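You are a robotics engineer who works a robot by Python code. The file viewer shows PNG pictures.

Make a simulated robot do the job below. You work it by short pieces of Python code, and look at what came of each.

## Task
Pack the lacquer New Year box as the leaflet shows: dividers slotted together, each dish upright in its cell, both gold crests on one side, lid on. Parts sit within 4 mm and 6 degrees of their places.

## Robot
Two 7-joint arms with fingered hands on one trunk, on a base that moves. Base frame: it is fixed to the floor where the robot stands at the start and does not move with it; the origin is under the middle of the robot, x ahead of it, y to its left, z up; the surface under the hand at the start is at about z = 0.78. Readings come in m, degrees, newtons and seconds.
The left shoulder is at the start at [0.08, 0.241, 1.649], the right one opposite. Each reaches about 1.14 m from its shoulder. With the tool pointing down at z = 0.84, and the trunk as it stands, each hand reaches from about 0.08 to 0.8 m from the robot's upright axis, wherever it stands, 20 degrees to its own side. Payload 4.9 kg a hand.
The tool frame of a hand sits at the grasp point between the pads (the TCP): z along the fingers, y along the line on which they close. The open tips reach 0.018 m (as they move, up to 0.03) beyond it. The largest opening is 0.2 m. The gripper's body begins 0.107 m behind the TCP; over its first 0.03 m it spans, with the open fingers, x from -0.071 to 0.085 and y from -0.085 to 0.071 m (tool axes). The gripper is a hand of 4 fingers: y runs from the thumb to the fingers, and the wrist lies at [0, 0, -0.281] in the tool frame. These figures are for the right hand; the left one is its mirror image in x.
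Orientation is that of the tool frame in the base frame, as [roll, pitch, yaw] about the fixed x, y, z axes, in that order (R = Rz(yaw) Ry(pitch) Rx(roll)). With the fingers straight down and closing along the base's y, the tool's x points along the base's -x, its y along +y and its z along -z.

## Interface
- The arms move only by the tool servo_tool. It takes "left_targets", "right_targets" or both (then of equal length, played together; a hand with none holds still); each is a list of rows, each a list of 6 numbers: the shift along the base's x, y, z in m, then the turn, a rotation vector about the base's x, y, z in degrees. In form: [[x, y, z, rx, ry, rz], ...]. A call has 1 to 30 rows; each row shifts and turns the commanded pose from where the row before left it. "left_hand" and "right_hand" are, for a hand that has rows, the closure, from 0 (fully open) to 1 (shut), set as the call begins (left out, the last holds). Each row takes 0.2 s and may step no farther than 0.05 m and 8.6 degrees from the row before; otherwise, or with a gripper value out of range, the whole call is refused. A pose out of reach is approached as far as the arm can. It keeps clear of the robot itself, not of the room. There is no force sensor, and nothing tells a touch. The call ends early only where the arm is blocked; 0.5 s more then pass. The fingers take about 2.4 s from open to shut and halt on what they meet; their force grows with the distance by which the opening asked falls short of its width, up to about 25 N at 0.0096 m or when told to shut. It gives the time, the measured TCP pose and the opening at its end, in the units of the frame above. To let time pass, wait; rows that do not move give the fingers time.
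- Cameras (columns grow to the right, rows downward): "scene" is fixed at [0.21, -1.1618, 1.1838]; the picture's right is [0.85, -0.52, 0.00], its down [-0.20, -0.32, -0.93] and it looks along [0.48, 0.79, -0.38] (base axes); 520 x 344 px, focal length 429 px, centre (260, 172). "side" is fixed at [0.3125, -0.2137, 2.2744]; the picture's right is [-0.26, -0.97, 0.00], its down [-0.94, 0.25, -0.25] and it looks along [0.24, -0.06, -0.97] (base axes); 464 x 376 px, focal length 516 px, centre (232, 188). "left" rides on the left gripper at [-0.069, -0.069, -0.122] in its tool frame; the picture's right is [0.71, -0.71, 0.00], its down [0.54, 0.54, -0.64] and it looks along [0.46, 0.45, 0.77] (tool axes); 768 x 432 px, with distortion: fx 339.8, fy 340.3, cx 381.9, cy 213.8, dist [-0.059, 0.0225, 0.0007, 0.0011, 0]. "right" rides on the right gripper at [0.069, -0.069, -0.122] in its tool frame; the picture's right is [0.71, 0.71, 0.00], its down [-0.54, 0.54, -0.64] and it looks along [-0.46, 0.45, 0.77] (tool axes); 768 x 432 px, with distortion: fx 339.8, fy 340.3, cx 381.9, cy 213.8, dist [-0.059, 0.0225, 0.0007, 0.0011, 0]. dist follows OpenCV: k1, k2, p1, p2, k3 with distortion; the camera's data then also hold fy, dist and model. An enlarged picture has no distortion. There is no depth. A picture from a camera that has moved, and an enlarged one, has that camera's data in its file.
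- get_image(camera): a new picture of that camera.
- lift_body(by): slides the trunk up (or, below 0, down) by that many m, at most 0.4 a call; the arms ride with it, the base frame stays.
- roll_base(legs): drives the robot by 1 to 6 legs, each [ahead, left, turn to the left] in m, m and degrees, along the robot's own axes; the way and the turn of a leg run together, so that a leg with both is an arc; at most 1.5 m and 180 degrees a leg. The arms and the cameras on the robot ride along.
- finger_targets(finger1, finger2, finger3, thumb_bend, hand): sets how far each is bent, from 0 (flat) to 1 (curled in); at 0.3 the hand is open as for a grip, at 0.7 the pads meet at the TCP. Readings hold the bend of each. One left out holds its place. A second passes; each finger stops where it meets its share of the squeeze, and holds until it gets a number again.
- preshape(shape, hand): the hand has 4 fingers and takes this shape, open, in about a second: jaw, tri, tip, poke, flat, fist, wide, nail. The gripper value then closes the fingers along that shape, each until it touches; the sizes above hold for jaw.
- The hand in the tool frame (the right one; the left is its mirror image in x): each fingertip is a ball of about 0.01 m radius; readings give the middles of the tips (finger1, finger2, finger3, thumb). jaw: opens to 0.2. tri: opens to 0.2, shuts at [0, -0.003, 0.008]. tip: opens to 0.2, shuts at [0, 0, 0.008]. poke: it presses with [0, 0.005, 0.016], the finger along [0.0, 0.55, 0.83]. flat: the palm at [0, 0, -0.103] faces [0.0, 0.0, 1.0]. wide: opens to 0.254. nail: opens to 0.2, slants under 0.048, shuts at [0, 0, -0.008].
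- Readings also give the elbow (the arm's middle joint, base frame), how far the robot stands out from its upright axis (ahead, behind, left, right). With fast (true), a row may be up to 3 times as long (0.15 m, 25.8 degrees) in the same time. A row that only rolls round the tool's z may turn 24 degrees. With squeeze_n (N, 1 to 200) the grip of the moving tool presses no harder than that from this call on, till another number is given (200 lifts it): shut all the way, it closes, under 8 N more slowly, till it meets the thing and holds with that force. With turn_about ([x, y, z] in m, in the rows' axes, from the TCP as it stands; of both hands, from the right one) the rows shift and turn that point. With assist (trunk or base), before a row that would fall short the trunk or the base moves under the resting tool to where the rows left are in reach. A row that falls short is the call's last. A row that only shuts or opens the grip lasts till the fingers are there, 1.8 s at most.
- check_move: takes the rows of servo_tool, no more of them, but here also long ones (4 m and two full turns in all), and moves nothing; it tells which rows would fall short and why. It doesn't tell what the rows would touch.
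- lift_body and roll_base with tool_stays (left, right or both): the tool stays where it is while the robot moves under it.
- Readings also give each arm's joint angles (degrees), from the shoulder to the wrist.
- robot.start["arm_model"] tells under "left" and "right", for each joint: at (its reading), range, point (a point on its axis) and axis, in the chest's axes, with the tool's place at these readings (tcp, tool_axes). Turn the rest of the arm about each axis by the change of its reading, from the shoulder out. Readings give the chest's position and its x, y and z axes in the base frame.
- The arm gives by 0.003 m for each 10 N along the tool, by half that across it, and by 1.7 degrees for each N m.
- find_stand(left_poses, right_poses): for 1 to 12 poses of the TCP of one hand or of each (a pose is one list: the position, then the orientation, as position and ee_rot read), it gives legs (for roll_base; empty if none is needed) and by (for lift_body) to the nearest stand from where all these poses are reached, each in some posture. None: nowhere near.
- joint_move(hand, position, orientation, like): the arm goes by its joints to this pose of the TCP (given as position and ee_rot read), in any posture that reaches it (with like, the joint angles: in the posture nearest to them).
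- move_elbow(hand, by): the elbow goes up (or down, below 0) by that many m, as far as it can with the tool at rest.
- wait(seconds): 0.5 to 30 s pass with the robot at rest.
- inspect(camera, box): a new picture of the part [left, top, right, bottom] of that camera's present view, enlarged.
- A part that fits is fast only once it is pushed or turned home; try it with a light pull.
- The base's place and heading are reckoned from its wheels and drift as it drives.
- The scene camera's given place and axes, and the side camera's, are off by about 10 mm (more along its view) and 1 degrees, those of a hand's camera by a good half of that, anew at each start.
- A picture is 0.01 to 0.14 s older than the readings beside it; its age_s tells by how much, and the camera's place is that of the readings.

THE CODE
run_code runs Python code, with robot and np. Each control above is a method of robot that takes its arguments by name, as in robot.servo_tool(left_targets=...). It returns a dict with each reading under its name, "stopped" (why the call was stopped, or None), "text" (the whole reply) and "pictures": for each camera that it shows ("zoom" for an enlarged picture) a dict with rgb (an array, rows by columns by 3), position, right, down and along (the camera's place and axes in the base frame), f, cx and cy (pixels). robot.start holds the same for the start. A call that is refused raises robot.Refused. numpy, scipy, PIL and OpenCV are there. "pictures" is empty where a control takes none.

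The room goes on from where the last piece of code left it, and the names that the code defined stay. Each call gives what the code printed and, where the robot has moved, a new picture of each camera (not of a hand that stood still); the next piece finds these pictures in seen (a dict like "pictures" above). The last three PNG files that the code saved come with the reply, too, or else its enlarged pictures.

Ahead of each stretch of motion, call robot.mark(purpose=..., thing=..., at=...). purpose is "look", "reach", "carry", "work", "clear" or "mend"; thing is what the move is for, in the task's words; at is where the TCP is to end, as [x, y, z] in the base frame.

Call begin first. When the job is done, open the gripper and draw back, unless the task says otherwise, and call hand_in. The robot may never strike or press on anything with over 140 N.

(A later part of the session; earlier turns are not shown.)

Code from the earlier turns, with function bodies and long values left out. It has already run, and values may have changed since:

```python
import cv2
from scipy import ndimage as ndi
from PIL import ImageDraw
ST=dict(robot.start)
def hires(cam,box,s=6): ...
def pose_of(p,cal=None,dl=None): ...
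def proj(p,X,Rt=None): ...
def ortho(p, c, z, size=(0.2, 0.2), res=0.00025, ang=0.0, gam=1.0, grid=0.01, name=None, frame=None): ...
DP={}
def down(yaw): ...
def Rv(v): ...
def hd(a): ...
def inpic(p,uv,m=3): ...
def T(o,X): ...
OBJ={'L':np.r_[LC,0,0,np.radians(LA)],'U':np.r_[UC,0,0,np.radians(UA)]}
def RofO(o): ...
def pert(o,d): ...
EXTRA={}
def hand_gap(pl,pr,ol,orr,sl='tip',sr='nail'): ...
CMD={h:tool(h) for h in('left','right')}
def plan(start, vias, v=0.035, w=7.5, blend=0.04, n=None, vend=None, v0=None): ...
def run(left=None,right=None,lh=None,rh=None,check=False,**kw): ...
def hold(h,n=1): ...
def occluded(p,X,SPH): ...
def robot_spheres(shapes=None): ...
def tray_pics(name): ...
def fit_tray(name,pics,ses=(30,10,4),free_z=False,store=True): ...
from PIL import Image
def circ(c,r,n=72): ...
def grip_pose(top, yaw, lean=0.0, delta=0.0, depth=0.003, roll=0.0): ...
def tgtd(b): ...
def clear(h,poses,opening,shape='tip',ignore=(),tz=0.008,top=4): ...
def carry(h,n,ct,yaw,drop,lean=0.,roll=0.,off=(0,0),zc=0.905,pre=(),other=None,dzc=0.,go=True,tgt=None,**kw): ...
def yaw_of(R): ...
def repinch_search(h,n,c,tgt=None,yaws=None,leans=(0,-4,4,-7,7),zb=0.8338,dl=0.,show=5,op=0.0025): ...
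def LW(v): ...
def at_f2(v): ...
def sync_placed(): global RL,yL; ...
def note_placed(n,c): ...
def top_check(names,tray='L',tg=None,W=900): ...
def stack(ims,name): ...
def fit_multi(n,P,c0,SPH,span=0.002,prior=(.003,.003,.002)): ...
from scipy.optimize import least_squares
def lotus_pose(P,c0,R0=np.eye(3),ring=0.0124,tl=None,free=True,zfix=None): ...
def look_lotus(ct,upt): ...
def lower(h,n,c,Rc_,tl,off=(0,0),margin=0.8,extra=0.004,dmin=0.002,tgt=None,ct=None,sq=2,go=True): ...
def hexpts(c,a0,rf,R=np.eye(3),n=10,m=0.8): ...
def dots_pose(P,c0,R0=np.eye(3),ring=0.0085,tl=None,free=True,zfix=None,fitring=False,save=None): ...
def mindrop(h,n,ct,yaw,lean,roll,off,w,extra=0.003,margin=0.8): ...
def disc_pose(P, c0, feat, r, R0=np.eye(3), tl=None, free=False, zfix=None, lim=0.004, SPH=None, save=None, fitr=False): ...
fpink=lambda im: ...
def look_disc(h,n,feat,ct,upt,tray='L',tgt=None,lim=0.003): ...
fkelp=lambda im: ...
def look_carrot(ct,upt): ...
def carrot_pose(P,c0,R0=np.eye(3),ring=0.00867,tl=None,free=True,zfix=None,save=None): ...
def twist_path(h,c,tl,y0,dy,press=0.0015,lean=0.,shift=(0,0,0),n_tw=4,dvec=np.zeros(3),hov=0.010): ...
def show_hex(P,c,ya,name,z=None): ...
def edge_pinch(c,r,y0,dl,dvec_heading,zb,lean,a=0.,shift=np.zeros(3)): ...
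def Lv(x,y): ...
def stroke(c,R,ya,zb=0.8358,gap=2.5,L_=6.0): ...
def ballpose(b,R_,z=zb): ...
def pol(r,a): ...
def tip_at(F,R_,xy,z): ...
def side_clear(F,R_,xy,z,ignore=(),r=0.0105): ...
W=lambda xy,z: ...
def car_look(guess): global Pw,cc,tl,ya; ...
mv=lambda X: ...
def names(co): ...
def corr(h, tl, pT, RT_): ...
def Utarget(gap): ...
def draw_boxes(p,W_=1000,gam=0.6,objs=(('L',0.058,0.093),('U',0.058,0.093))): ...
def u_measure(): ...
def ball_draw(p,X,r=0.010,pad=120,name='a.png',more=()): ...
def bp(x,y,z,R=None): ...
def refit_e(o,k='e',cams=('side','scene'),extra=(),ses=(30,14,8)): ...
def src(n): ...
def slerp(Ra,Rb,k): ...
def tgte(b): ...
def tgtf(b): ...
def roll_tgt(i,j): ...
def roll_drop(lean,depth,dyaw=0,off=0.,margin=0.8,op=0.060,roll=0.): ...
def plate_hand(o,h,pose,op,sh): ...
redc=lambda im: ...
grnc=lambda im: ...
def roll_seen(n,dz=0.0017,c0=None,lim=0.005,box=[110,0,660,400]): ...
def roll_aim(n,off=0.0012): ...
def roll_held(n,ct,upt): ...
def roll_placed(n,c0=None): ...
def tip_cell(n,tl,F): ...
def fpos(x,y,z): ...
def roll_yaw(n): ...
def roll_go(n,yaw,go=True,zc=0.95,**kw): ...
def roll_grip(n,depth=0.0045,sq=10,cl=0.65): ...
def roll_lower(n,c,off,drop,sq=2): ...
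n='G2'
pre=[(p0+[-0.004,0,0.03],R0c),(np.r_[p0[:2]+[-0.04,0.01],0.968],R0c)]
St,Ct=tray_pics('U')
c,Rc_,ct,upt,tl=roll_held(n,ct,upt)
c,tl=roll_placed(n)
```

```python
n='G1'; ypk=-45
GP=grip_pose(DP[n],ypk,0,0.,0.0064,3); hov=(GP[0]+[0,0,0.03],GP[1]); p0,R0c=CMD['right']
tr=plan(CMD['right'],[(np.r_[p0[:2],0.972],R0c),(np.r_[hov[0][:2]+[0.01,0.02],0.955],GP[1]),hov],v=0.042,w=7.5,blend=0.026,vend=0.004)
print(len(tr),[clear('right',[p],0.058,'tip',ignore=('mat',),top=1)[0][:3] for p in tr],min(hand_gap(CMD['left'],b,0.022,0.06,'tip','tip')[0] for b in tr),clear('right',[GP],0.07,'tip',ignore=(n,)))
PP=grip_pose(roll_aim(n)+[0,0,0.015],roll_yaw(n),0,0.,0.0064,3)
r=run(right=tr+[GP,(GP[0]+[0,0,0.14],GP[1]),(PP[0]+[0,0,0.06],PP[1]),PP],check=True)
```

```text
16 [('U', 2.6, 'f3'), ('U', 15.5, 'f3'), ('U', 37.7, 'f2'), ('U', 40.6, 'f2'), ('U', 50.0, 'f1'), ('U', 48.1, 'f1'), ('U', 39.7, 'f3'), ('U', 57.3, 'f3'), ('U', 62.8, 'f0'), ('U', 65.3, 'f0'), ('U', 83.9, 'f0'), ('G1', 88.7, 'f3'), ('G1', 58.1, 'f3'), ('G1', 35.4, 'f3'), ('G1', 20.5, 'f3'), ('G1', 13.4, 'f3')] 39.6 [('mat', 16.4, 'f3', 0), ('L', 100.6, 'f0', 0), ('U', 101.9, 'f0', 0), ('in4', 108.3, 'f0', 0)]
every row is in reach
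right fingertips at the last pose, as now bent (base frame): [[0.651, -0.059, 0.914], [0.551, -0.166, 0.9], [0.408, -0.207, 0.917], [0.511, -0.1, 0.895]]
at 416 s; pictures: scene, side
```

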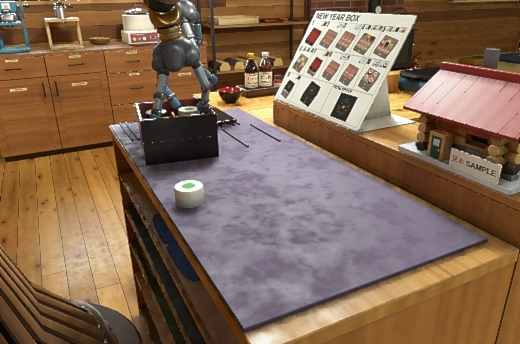

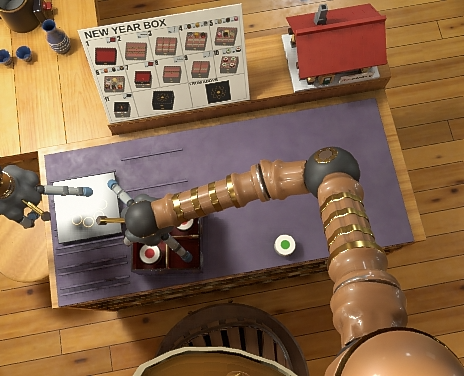

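```python
robot.mark(purpose='reach',thing='green roll',at=GP[0].tolist()); run(right=tr)
St,Ct=tray_pics('U'); fit_tray('U',[St,Ct])
ct,upt=roll_grip(n,depth=0.0066)
```

```text
right t=420.0 [ 0.4852 -0.4155  0.8575] err mm [ 3.6 -2.2  1.9] deg [ 0.15  0.32 -0.17] open 0.0572 q [62.7, 69.7, -144.5, 117.4, 36.7, -60.5, 126.8] chest z 1.5679
   tips [[0.1456, 0.0003, -0.014], [0.0004, 0.0388, 0.0073], [-0.1459, -0.0004, -0.0138], [-0.0005, -0.0392, 0.0075]] [0.0, 0.58, 0.0, 0.59]
tray U [ 0.5808 -0.1     0.9037] moved mm [ 0.01 -0.05  0.01] deg -0.03 [('si+x', 0.5), ('si-y', 0.7), ('si-x', 1.0), ('si+y', 0.8), ('sc+y', 0.6)]
disc 120 inl 112 moved [-0.3 -0.5  0.   0.  -0. ] r 13.06 in tool [-1.4 -5.  31.6] up [-0.002  0.047 -0.999]
move [ -3.8   1.7 -30.4]
right t=421.3 [ 0.4802 -0.4144  0.8286] err mm [ 2.4 -2.8  3.4] deg [-0.02  0.29 -0.21] open 0.0688 q [62.9, 66.8, -145.9, 113.7, 34.9, -59.1, 126.2] chest z 1.5679
   tips [[0.1456, 0.0003, -0.014], [0.0, 0.0446, 0.0085], [-0.1459, -0.0004, -0.0138], [0.0001, -0.0448, 0.0091]] [0.0, 0.56, 0.0, 0.56]
disc 120 inl 106 moved [-0.7  0.2  0.   0.  -0. ] r 13.13 in tool [ 1.4 -0.1  2.9] up [-0.004  0.049 -0.999]
err [ 1.4 -0.4  1.5]
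right t=423.5 [ 0.4804 -0.4133  0.8291] err mm [ 2.7 -1.7  3.9] deg [-0.07  0.22 -0.2 ] open 0.0519 q [62.9, 66.6, -145.9, 113.5, 34.8, -59.1, 126.2] chest z 1.5679
   tips [[0.117, 0.0003, 0.0061], [0.0004, 0.0359, 0.0087], [-0.1163, 0.0004, 0.0056], [0.0004, -0.035, 0.008]] [0.25, 0.59, 0.26, 0.6]
disc 120 inl 102 moved [-1.2 -0.1  0.  -0.  -0. ] r 13.36 in tool [-0.1  0.3  3.4] up [-0.004  0.05  -0.999]
at 424 s; pictures: scene, right, side, a.png
```

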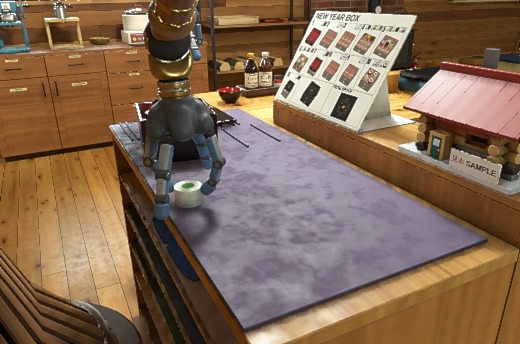

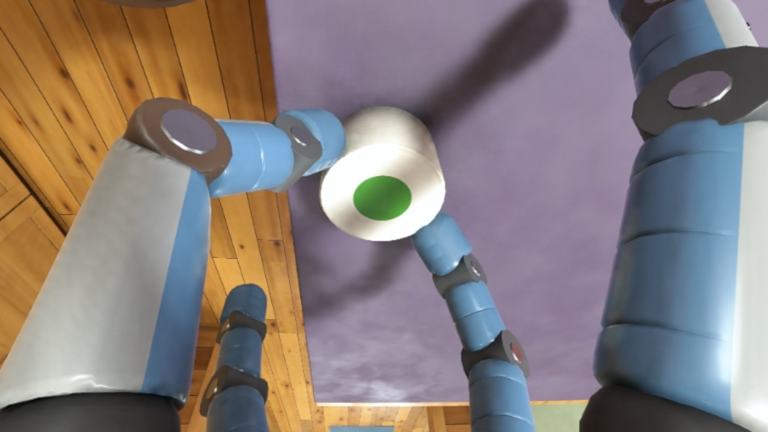

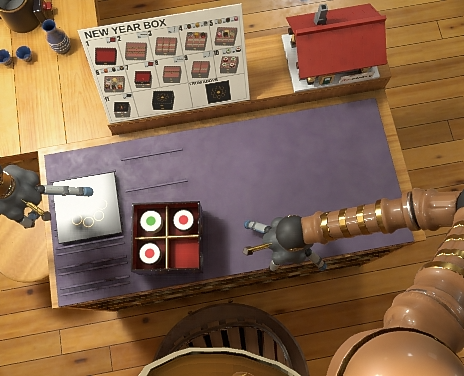

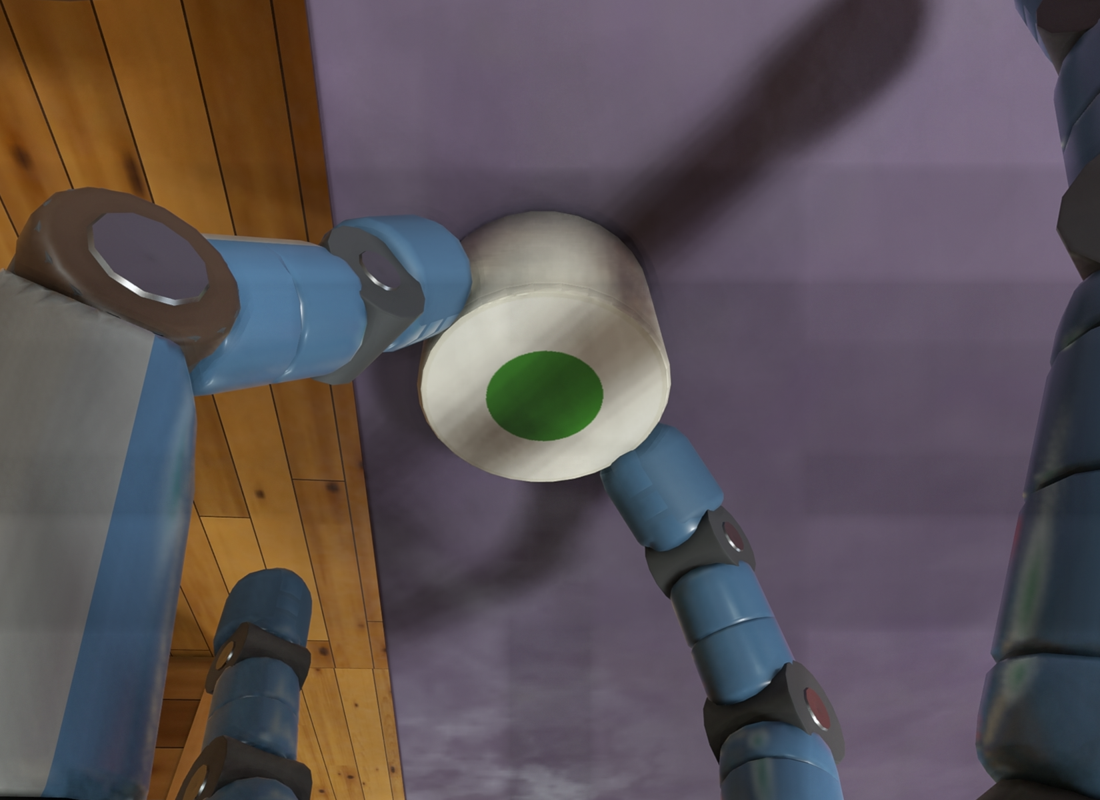

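```python
ct=np.array([0.0006,-0.0003,0.0026])
tr=carry('right',n,ct,roll_yaw(n),0.027,lean=0,roll=3,zc=0.966,tgt=roll_aim(n),go=True,squeeze_n=5)
St,Ct=tray_pics('U'); fit_tray('U',[St,Ct]); c,Rc_,ct,upt,tl=roll_held(n,ct,upt)
print(tip_cell(n,tl,np.array(ST['right_fingertips'][1])),tip_cell(n,tl,np.array(ST['right_fingertips'][3])))
```

```text
15 [('U', 6.9, 'f3', 14), ('G2', 13.1, 'f0', 14), ('in5', 20.0, 'f3', 14), ('in6', 23.2, 'f1', 14)] [(12.6, 'in6', 14), (14.2, 'in5', 14), (15.1, 'U', 12)]
hands 121.0
right t=427.5 [ 0.5298 -0.1322  0.9178] err mm [2.  0.4 1.5] deg [-0.12  0.21 -0.27] open 0.0514 q [30.6, 53.9, -117.2, 109.9, 45.0, -84.1, 150.7] chest z 1.5682
   tips [[0.1212, -0.0003, 0.004], [-0.0004, 0.0362, 0.0091], [-0.1202, 0.0007, 0.0036], [-0.0001, -0.0356, 0.0083]] [0.23, 0.59, 0.23, 0.6]
tray U [ 0.5808 -0.0998  0.9037] moved mm [ 0.04  0.16 -0.01] deg 0.05 [('si+x', 0.1), ('si-y', 0.8), ('si+y', 0.4), ('sc+x', 0.6), ('sc-y', 0.2), ('sc-x', 1.0), ('sc+y', 0.4)]
dl [-0.7 -0.7  0.3] [0.03 0.03 0.07] n 3 res 0.14 0.3
disc 120 inl 120 moved [-0.1 -0.9 -1.3 -0.4 -0.4] r 13.2 in tool [0.1 0.4 4. ] up [-0.007  0.041 -0.999]
disc 120 inl 120 moved [-0.  -0.  -0.   0.   0.1] r 13.2 in tool [0.1 0.4 4. ] up [-0.006  0.042 -0.999]
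G1 top off [ 2.4 -0.2 27.4] bottom off [ 2.6 -0.4 27.4]
[ 27.4 -26.1  24.1] [-23.   25.   21.2]
at 428 s; pictures: scene, right, side, z1.png, z2.png
```

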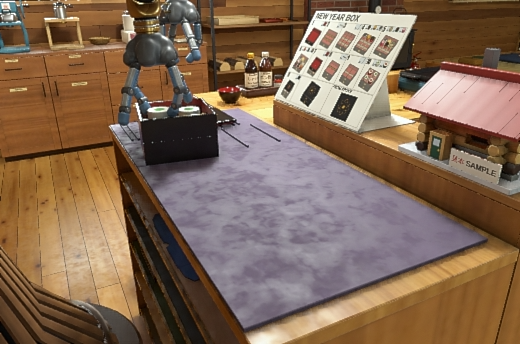

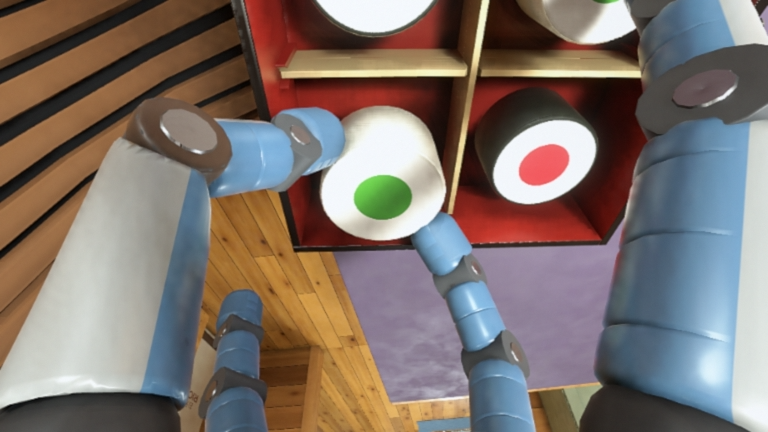

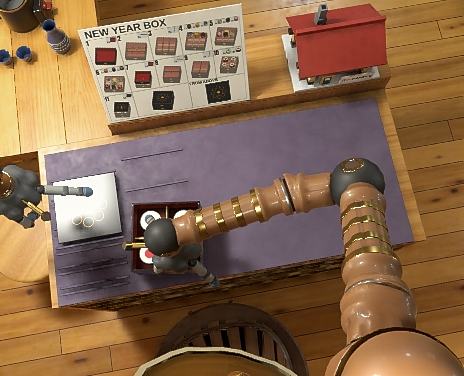

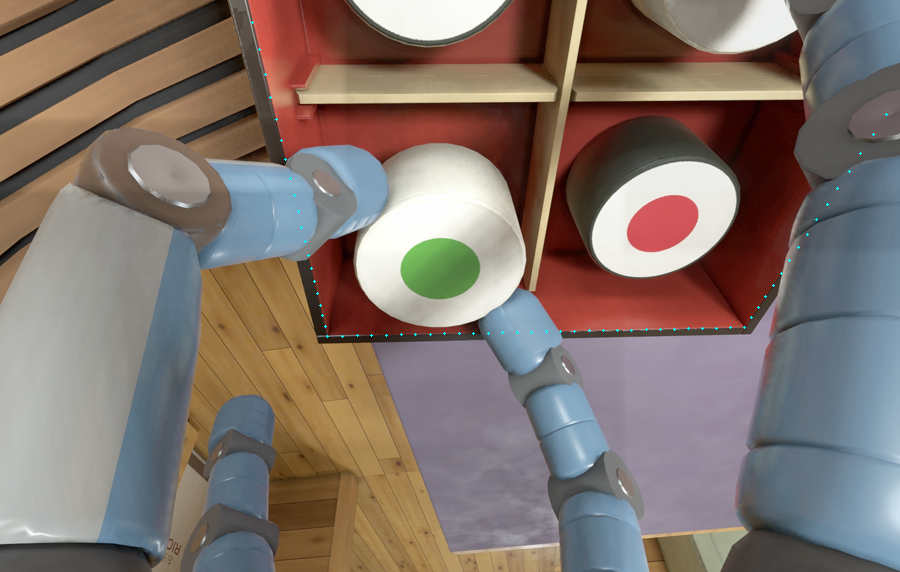

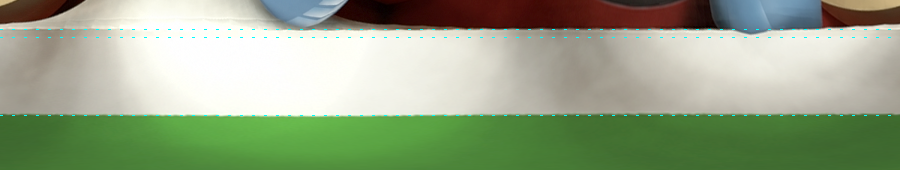

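```python
roll_lower(n,c,(0.9,0.8),15.3,sq=3)
St,Ct=tray_pics('U'); fit_tray('U',[St,Ct]); c,Rc_,ct,upt,tl=roll_held(n,ct,upt)
print(tip_cell(n,tl,np.array(ST['right_fingertips'][1])),tip_cell(n,tl,np.array(ST['right_fingertips'][3])))
```

```text
[ -1.2   1.3 -12.1]
right t=428.6 [ 0.5288 -0.1312  0.907 ] err mm [2.2 0.1 2.8] deg [-0.13  0.3  -0.31] open 0.0514 q [30.5, 53.0, -117.8, 108.5, 44.3, -83.2, 150.3] chest z 1.5682
   tips [[0.1286, -0.0004, 0.0002], [-0.001, 0.0358, 0.0075], [-0.1291, -0.0008, -0.0014], [0.0, -0.0364, 0.0095]] [0.17, 0.59, 0.17, 0.6]
tray U [ 0.5809 -0.0998  0.9037] moved mm [ 0.03 -0.    0.03] deg 0.01 [('si+x', 0.1), ('si-y', 0.7), ('si+y', 0.6), ('sc+x', 0.6), ('sc-y', 0.3), ('sc-x', 2.0), ('sc+y', 0.4)]
dl [-0.2  0.1  0. ] [ 0.04 -0.    0.11] n 2 res 0.07 0.2
disc 120 inl 117 moved [-0.4  0.3 -0.  -0.9 -0.5] r 13.2 in tool [-0.2 -0.   4. ] up [-0.005  0.025 -1.   ]
disc 120 inl 118 moved [0.  0.  0.  0.  0.1] r 13.2 in tool [-0.2 -0.   4. ] up [-0.003  0.026 -1.   ]
G1 top off [ 1.1  1.5 16.3] bottom off [ 1.7  0.8 16.3]
[ 25.9 -24.6  14.6] [-24.2  27.2   8.9]
at 429 s; pictures: scene, right, side, z1.png, z2.png
```

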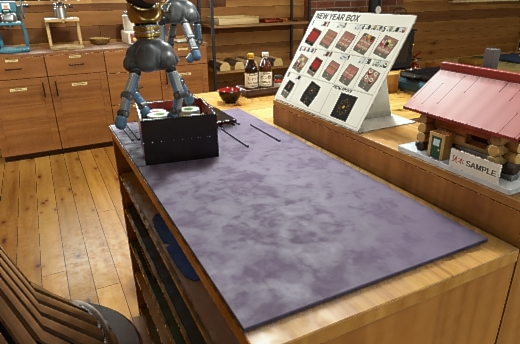

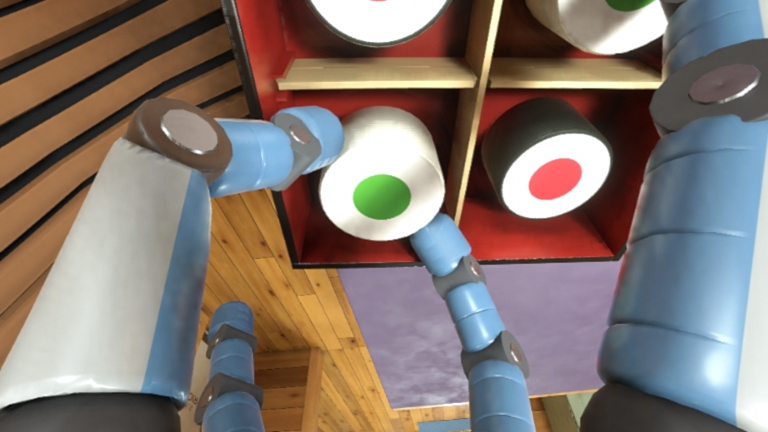

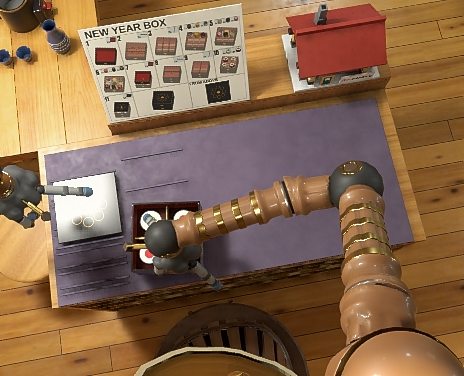

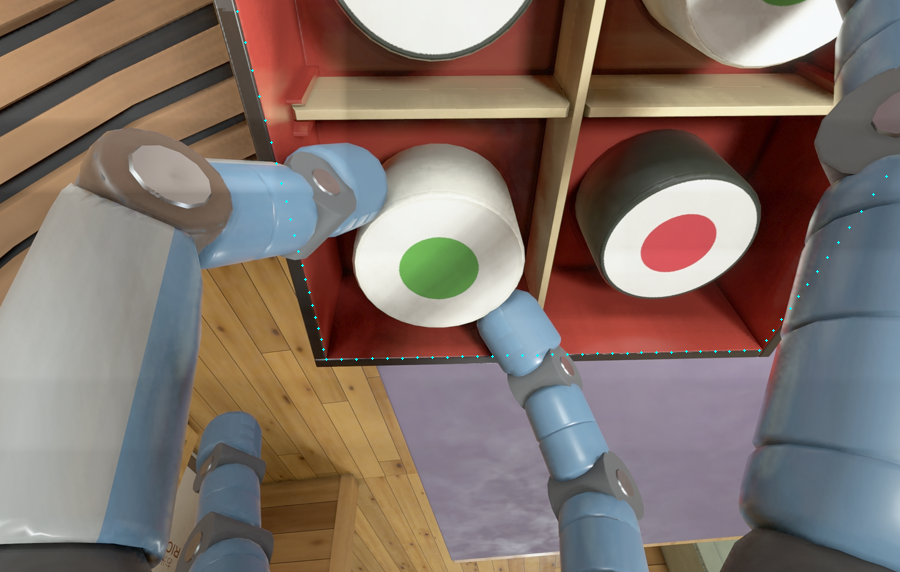

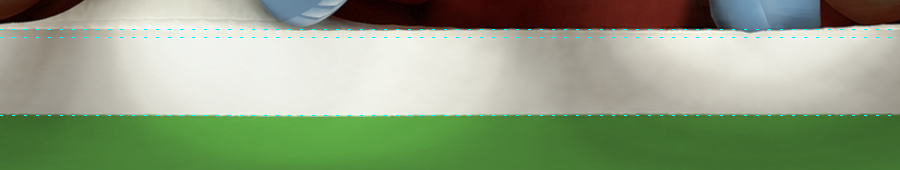

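```python
robot.mark(purpose='clear',thing='green roll',at=(CMD['right'][0]+[0,0,0.06]).tolist())
run(right=hold('right'),rh=0.70)
c,tl=roll_placed(n); print(tip_cell(n,tl,np.array(ST['right_fingertips'][1])),tip_cell(n,tl,np.array(ST['right_fingertips'][3])))
```

```text
right t=429.9 [ 0.5288 -0.131   0.9075] err mm [2.2 0.2 3.2] deg [-0.1   0.27 -0.29] open 0.0619 q [30.5, 53.0, -117.8, 108.5, 44.2, -83.3, 150.3] chest z 1.5682
   tips [[0.143, -0.0008, -0.0107], [-0.0013, 0.0401, 0.0077], [-0.145, 0.0002, -0.0129], [0.0007, -0.0406, 0.0076]] [0.0, 0.58, 0.0, 0.58]
tray U [ 0.5808 -0.0998  0.9038] moved mm [-0.11  0.08  0.06] deg 0.04 [('si+x', 0.4), ('si-y', 1.1), ('si+y', 0.1), ('sc+x', 0.8), ('sc-y', 0.1), ('sc-x', 3.2), ('sc+y', 2.1)]
dl [-0.8 -1.  -1. ] [0.07 0.02 0.12] n 3 res 0.11 0.3
disc 120 inl 120 moved [ 1.  -1.   0.1 -0.1 -0.5] r 13.2 in tool [-0.6  0.3 19.5] up [-0.011  0.044 -0.999]
disc 120 inl 120 moved [-0.  -0.1 -0.1 -0.1 -0.6] r 13.2 in tool [-0.7  0.4 19.5] up [-0.012  0.044 -0.999]
G1 top off [ 1.2 -0.7  0.1] bottom off [ 1.6 -0.7  0.1]
disc 120 inl 120 moved [-0.  -0.  -0.1 -0.  -0. ] r 13.2 in tool [-0.7  0.4 19.6] up [-0.005  0.05  -0.999]
G1 top off [ 1.2 -0.8  0. ] bottom off [ 1.2 -0.8  0. ]
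[ 28.4 -28.8  13.9] [-27.1  29.7   9.9]
at 430 s; pictures: scene, right, side, z1.png
```

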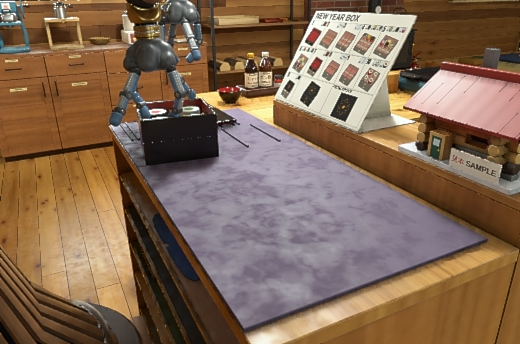

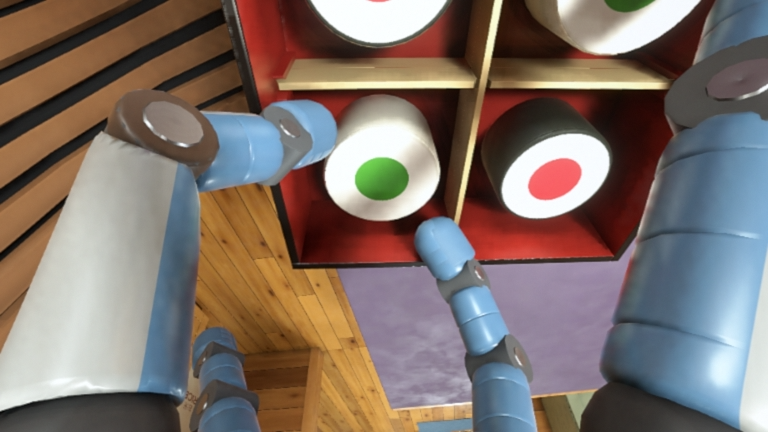

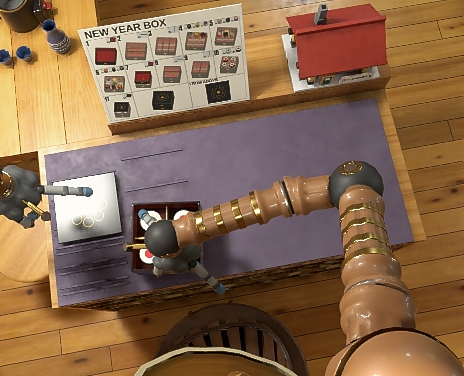

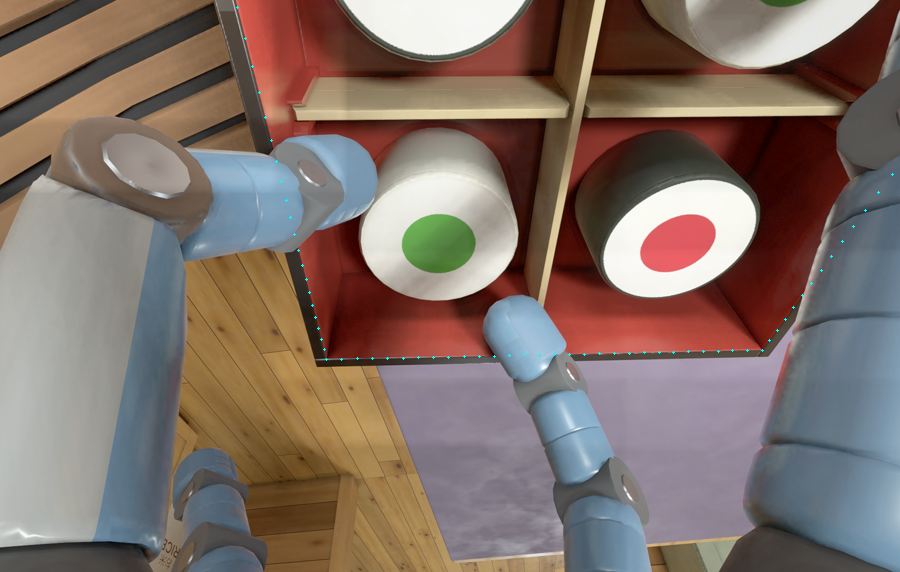

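```python
print(OBJ['lid'],np.degrees(OBJ['lid'][5]))
Sx=hires('side',[40,160,135,255],6); ortho(Sx,OBJ['lid'][:2],0.8094,(0.25,0.25),0.00025,ang=-4.9,name='a.png',gam=0.7)
Cx=hires('scene',[205,100,250,135],6); Image.fromarray((255*(Cx['rgb']/255.)**0.6).astype(np.uint8)).resize((1080,840),Image.BICUBIC).save('b.png')
Lp=hires('left',[110,0,540,230],3); ortho(Lp,OBJ['lid'][:2],0.8094,(0.25,0.25),0.00025,ang=-4.9,name='c.png',gam=0.7)
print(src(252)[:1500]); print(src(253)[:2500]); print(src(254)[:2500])
```

```text
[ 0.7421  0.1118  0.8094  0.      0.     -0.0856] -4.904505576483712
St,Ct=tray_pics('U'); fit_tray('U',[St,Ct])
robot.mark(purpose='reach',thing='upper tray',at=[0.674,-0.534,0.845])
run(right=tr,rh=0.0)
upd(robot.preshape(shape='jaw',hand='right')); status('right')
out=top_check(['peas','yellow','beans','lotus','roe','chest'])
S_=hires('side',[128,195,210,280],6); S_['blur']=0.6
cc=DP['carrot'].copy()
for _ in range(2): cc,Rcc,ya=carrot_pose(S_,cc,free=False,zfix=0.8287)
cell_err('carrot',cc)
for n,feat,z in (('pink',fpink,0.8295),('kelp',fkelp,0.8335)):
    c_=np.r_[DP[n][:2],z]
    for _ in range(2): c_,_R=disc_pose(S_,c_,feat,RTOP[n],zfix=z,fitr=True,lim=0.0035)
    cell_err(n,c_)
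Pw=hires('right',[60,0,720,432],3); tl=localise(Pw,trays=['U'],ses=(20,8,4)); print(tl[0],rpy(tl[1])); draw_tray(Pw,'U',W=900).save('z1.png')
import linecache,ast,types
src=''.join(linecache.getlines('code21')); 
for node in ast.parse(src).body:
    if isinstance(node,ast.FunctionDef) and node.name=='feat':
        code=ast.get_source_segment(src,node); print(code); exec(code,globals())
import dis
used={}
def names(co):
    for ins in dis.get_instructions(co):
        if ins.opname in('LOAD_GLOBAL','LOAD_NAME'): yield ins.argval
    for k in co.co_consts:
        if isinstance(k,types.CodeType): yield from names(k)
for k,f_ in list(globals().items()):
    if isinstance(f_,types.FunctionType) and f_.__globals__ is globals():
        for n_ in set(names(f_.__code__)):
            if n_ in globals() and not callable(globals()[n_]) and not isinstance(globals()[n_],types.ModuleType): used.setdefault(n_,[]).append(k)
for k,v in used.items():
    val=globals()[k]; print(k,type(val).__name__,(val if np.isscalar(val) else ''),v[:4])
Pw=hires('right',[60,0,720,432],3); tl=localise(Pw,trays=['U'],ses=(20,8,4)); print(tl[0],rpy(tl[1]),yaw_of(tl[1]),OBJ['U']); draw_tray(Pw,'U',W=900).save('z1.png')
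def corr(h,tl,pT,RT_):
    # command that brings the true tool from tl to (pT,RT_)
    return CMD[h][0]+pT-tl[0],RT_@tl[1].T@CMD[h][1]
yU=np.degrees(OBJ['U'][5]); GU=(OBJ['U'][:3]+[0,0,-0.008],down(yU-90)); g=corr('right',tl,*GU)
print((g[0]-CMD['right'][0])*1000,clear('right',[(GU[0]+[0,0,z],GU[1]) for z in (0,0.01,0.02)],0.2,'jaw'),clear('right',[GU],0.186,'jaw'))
at 430 s; pictures: a.png, b.png, c.png
```

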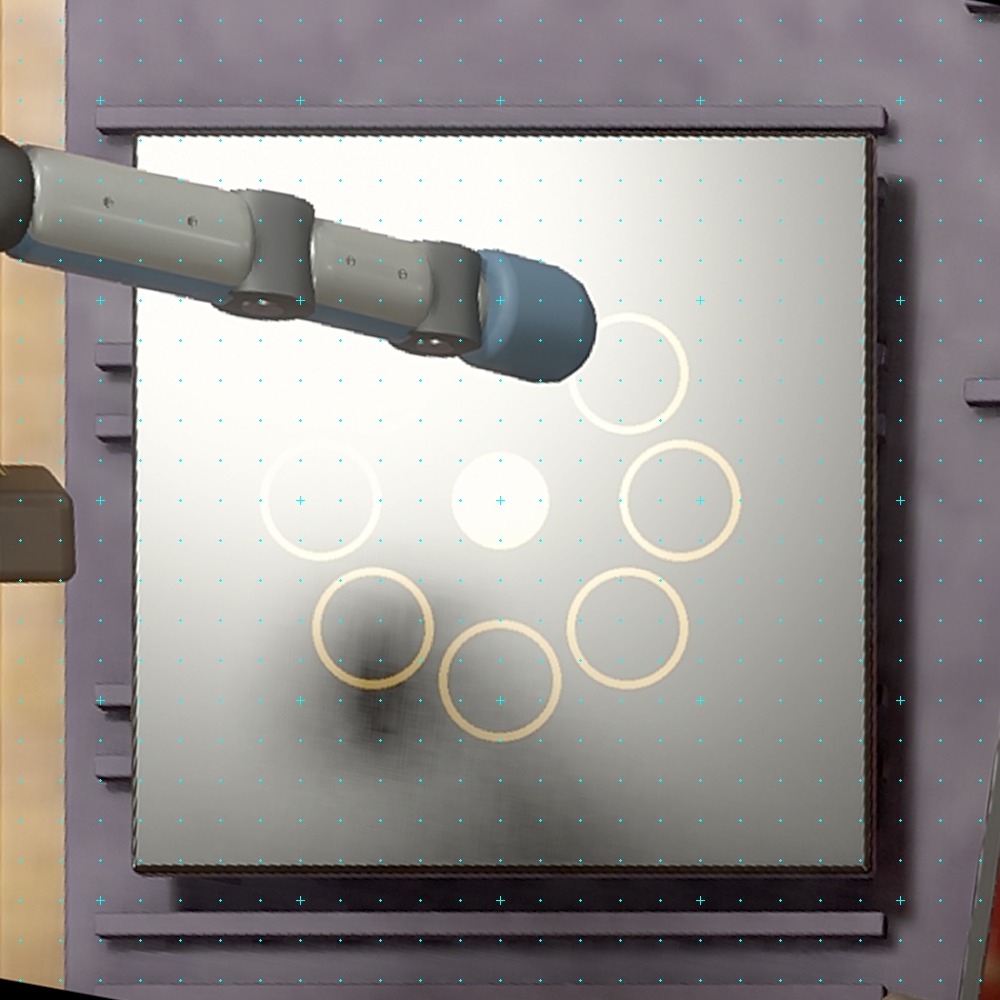

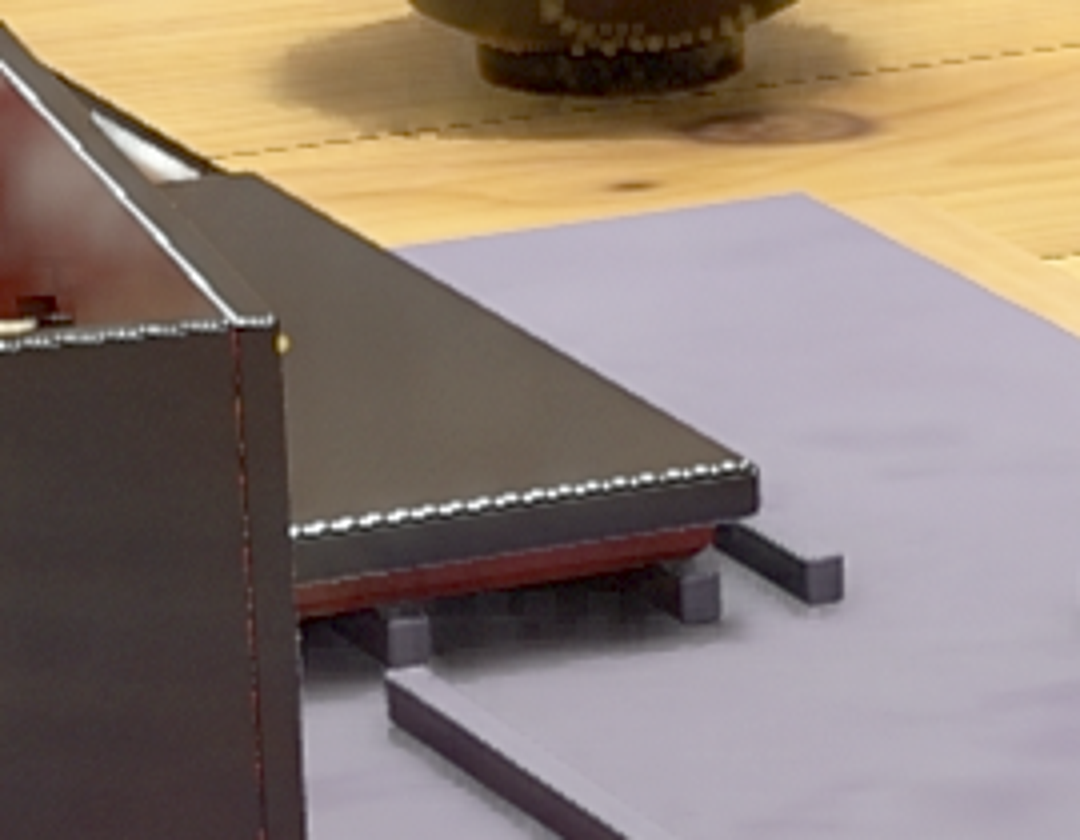

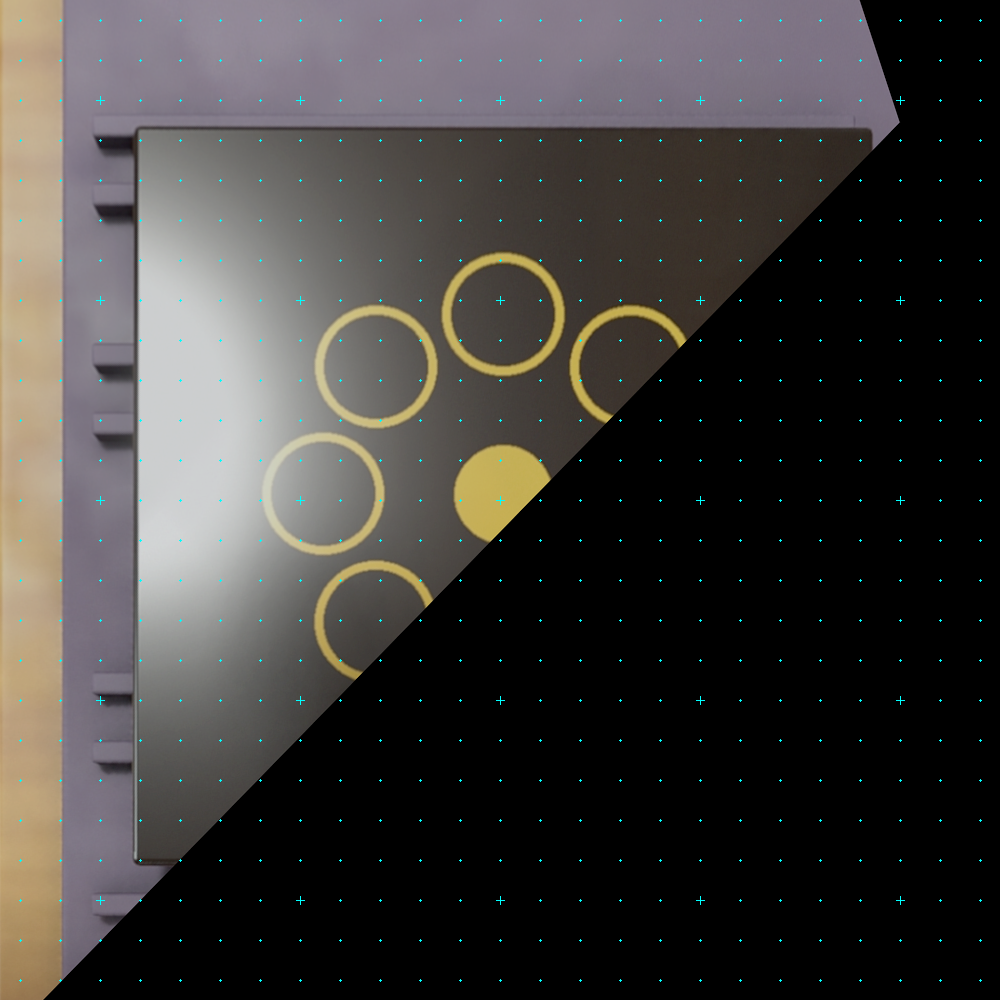

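```python
LD=dict(R=0.045,r=0.0141,h=0.0925,t=0.008)
def ring_pts(P,o,SPH=None,lim=0.004):
    out=[]; a=np.linspace(0,2*np.pi,48,endpoint=False); rr=np.arange(LD['r']-lim,LD['r']+lim,0.0001); U_=np.c_[np.cos(a),np.sin(a),0*a]; t=pose_of(P)[1]
    for k in range(8):
        ck=np.array([np.cos(k*np.pi/4),np.sin(k*np.pi/4),0])*LD['R']; X=T(o,(ck+rr[None,:,None]*U_[:,None,:]).reshape(-1,3)); uv=proj(P,X)
        ok=(inpic(P,uv,3)&((X-t)@pose_of(P)[0][:,2]>0.02)).reshape(len(a),len(rr)).all(1); uv=uv.reshape(len(a),len(rr),2).astype(np.float32)-.5; X=X.reshape(len(a),len(rr),3)
        im=cv2.remap(P['rgb'],uv[...,0],uv[...,1],cv2.INTER_CUBIC).astype(float); b=ndi.gaussian_filter1d((im[...,0]+im[...,1])/2-im[...,2],3,axis=1)
        for i in np.nonzero(ok)[0]:
            v=b[i]; lo=np.percentile(v,25); j=v.argmax(); hi=v[j]
            if hi-lo<10: continue
            m=v>(hi+lo)/2; j0=j; j1=j
            while j0>0 and m[j0-1]: j0-=1
            while j1<len(v)-1 and m[j1+1]: j1+=1
            if j0==0 or j1==len(v)-1 or not 12<j1-j0<36: continue
            wv=v[j0:j1+1]-(hi+lo)/2; out.append((k,X[i,j0:j1+1].T@wv/wv.sum()))
    if not out: return None
    K=np.array([k for k,_ in out]); X=np.array([x for _,x in out])
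    if SPH is not None: m=~occluded(P,X+[0,0,0.002],SPH); K,X=K[m],X[m]
    return K,X-t,t
def ring_fit(P,o,SPH=None,sig=(.01,.01,.01,.1,.1,.1),lims=(0.006,0.003),free_dim=False,verbose=True):
    o0=o.copy()
    for lim in lims:
        K,D,t=ring_pts(P,o,SPH,lim); ck=np.c_[np.cos(K*np.pi/4),np.sin(K*np.pi/4),0*K]
        def f(d):
            oo=pert(o0,d[:6]); R=RofO(oo); Y=(t+D*(((oo[:3]-t)@R[:,2])/(D@R[:,2]))[:,None]-oo[:3])@R
            return np.r_[(np.linalg.norm(Y-ck*(LD['R']+d[6]),axis=1)-LD['r']-d[7])/0.0001,d[:6]/np.array(sig),d[6]/(.01 if free_dim else 1e-7),d[7]/.001]
        s=least_squares(f,np.zeros(8),x_scale=[.001]*3+[.01]*3+[.001]*2,loss='soft_l1'); s=least_squares(f,s.x,x_scale=[.001]*3+[.01]*3+[.001]*2,loss='cauchy'); o=pert(o0,s.x[:6])
    if verbose: print(P['cam'],'rings',np.bincount(K,minlength=8),'res',np.median(np.abs(s.fun[:-8])).round(2),'moved',(s.x[:3]*1000).round(2),np.degrees(s.x[3:6]).round(2),'dim',(s.x[6:]*1000).round(2))
    return o
def lid_draw(p,o,W_=1000,gam=0.6,extra=True):
    s=W_/p['rgb'].shape[1]; im=draw_boxes(p,W_,gam,objs=(('U',0.058,0.093),) if extra else ()); d=ImageDraw.Draw(im); h=LD['h']; Rc,t=pose_of(p)
    c=np.array([[h,h,0],[h,-h,0],[-h,-h,0],[-h,h,0],[h,h,0]]); segs=[(c[i]-[0,0,z],c[i+1]-[0,0,z]) for i in range(4) for z in (0,LD['t'])]
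    X=np.vstack([np.linspace(a,b,40) for a,b in segs]+[circ(np.array([np.cos(k*np.pi/4),np.sin(k*np.pi/4),0])*LD['R'],LD['r'],24) for k in range(8)]); X=T(o,X); X=X[(X-t)@Rc[:,2]>0.02]
    for u,v in proj(p,X)*s: d.point([(u,v),(u+1,v),(u,v+1),(u+1,v+1)],fill=(255,0,255))
    return im
SPH=robot_spheres()
oS=ring_fit(Sx,OBJ['lid'],SPH,sig=(.01,.01,1e-5,1e-4,1e-4,.1),free_dim=True)
oLf=ring_fit(Lp,OBJ['lid'],SPH,sig=(.01,.01,1e-5,1e-4,1e-4,.1),free_dim=True)
oLf=ring_fit(Lp,OBJ['lid'],SPH)
lid_draw(Sx,oS,extra=False).save('a.png'); lid_draw(Cx,oS,extra=False).save('b.png'); lid_draw(Lp,oLf,1200,extra=False).save('c.png')
```

```text
side rings [ 0  0  5 48 48 48 48 17] res 0.47 moved [-0.16 -0.1   0.  ] [-0.   -0.   -0.04] dim [0.04 0.02]
left rings [48 48 48 29  0  0  0 29] res 0.5 moved [ 1.41 -0.83  0.  ] [ 0.    0.   -0.08] dim [0.03 0.03]
left rings [48 48 48 29  0  0  0 29] res 0.5 moved [ 1.33 -0.82  0.31] [ 0.05  0.07 -0.06] dim [-0.    0.02]
at 430 s; pictures: a.png, b.png, c.png
```

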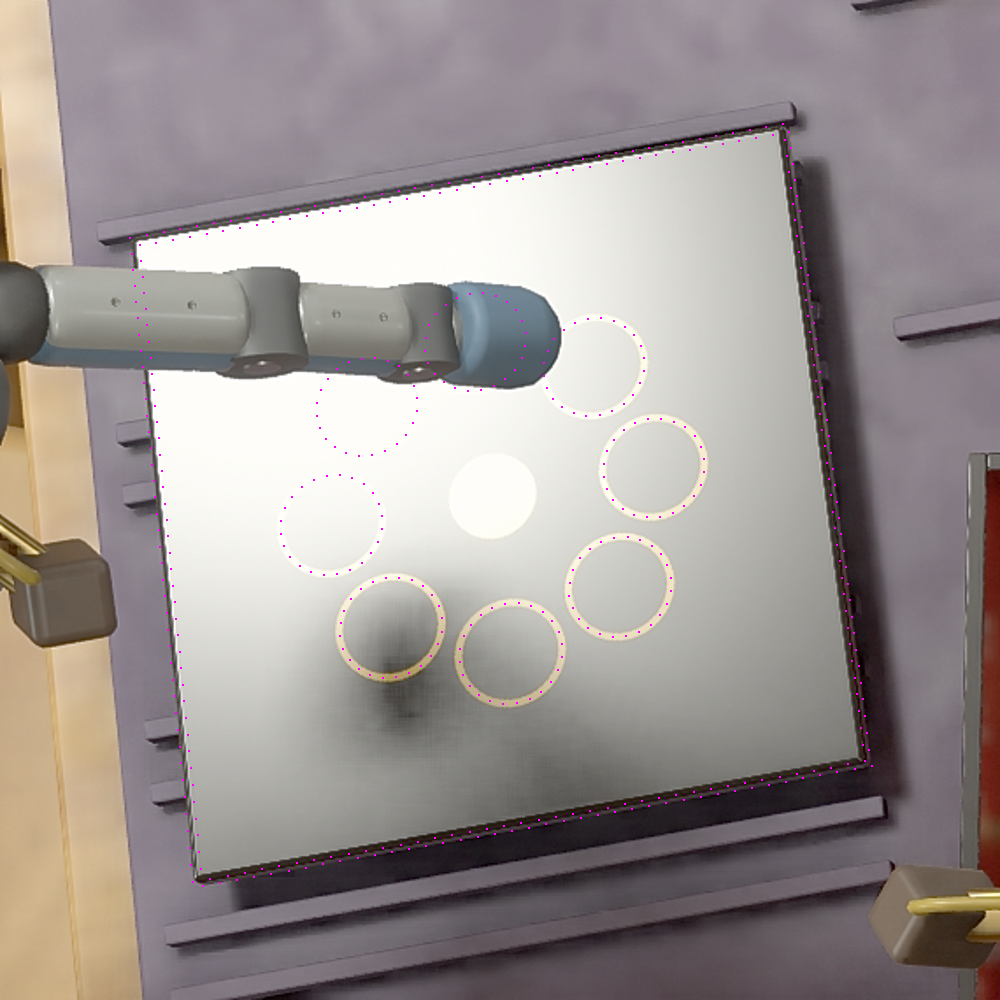

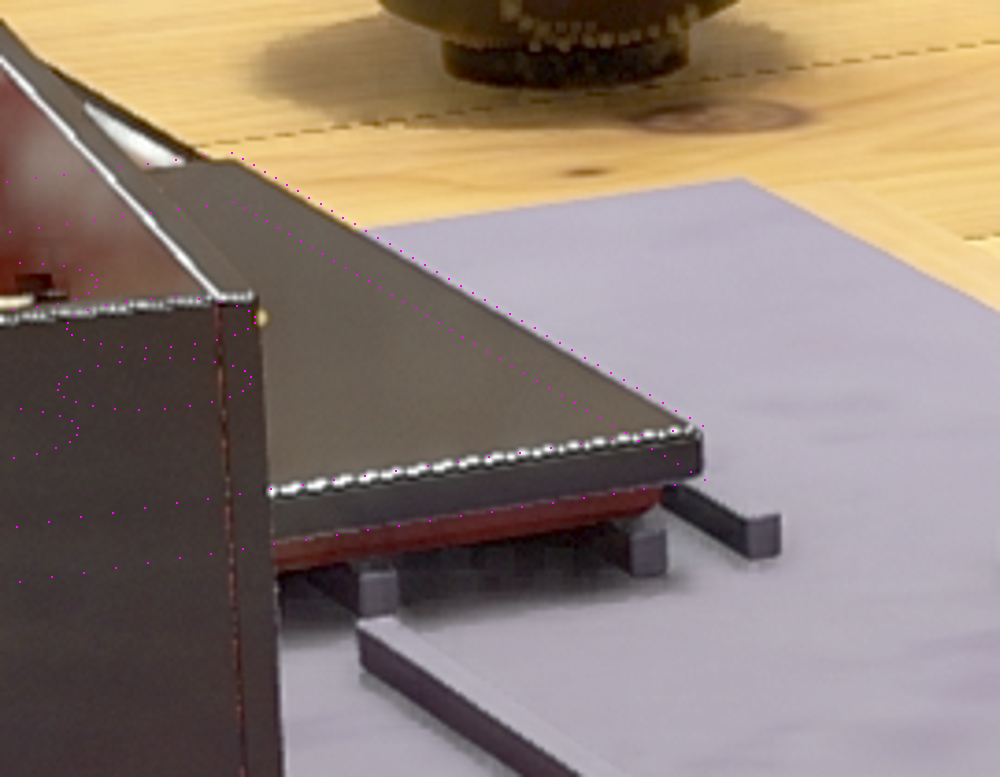

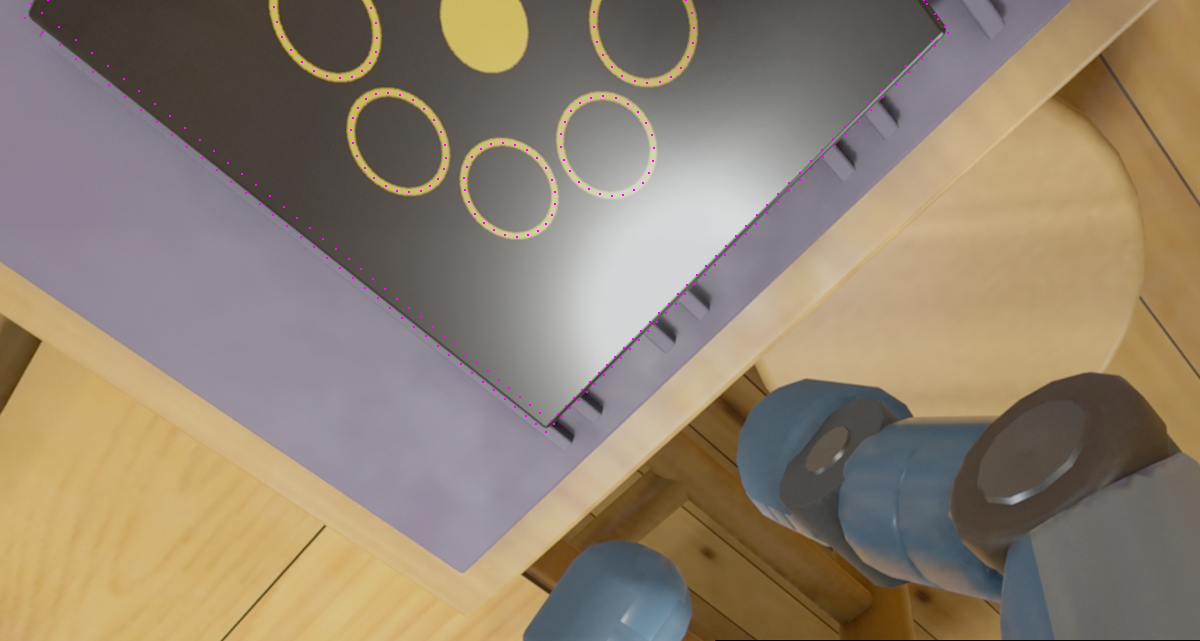

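```python
OBJ['lid']=np.r_[oS[:2],0.8092,0,0,oS[5]]; ylid=np.degrees(OBJ['lid'][5])
EXTRA['rail_lid2']=(np.r_[(OBJ['lid'][:3]-hd(ylid)*0.1025)[:2],0.792],Rv([0,0,85.2]),np.array([0.1,0.003,0.004]))
GL=(OBJ['lid'][:3]+[0,0,0.0052],down(ylid)); hov=(GL[0]+[0,0,0.035],GL[1])
print(clear('left',[GL],0.2,'jaw',top=6),clear('left',[GL],0.184,'jaw',top=4))
p0,R0c=CMD['right']; PRest=(np.array([0.58,-0.46,1.02]),down(-20))
trR=plan(CMD['right'],[(np.r_[p0[:2],0.975],R0c),PRest],v=0.04,w=7,blend=0.028)
trL=plan(CMD['left'],[(GL[0]+[0,0.006,0.10],GL[1]),hov],v=0.028,blend=0.04,vend=0.004); N=max(len(trR),len(trL)+4); trL=[CMD['left']]*(N-len(trL))+trL; trR+=[trR[-1]]*(N-len(trR))
print(N,clear('right',trR[1:],0.06,'tip'),clear('left',trL,0.2,'jaw'),min(hand_gap(a,b,0.2,0.06,'jaw','tip')[0] for a,b in zip(trL,trR)))
r=run(left=trL,right=trR,check=True)
```

```text
[('rail_lid2', 0.5, 'f3', 0), ('rail_lid', 0.8, 'f1', 0), ('lid', 4.7, 'f0', 0), ('mat', 7.6, 'f0', 0), ('rail_d', 15.4, 'f2', 0), ('L', 40.4, 'f2', 0)] [('lid', -2.6, 'f0', 0), ('rail_lid', -0.4, 'f1', 0), ('rail_lid2', -0.4, 'f3', 0), ('mat', 7.6, 'f0', 0)]
14 [('U', 16.2, 'f3', 0), ('G1', 31.3, 'f3', 0), ('in5', 36.4, 'f3', 0), ('in6', 41.1, 'f1', 0)] [('lid', 25.6, 'f2', 13), ('rail_lid2', 34.8, 'f3', 13), ('rail_lid', 34.9, 'f1', 13), ('U', 39.8, 'f2', 13)] 147.5
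every row is in reach
left fingertips at the last pose, as now bent (base frame): [[0.731, -0.033, 0.862], [0.764, 0.111, 0.841], [0.756, 0.258, 0.861], [0.722, 0.114, 0.84]]
right fingertips at the last pose, as now bent (base frame): [[0.632, -0.326, 1.033], [0.62, -0.476, 1.014], [0.533, -0.597, 1.035], [0.545, -0.447, 1.014]]
at 430 s; pictures: scene, side
```

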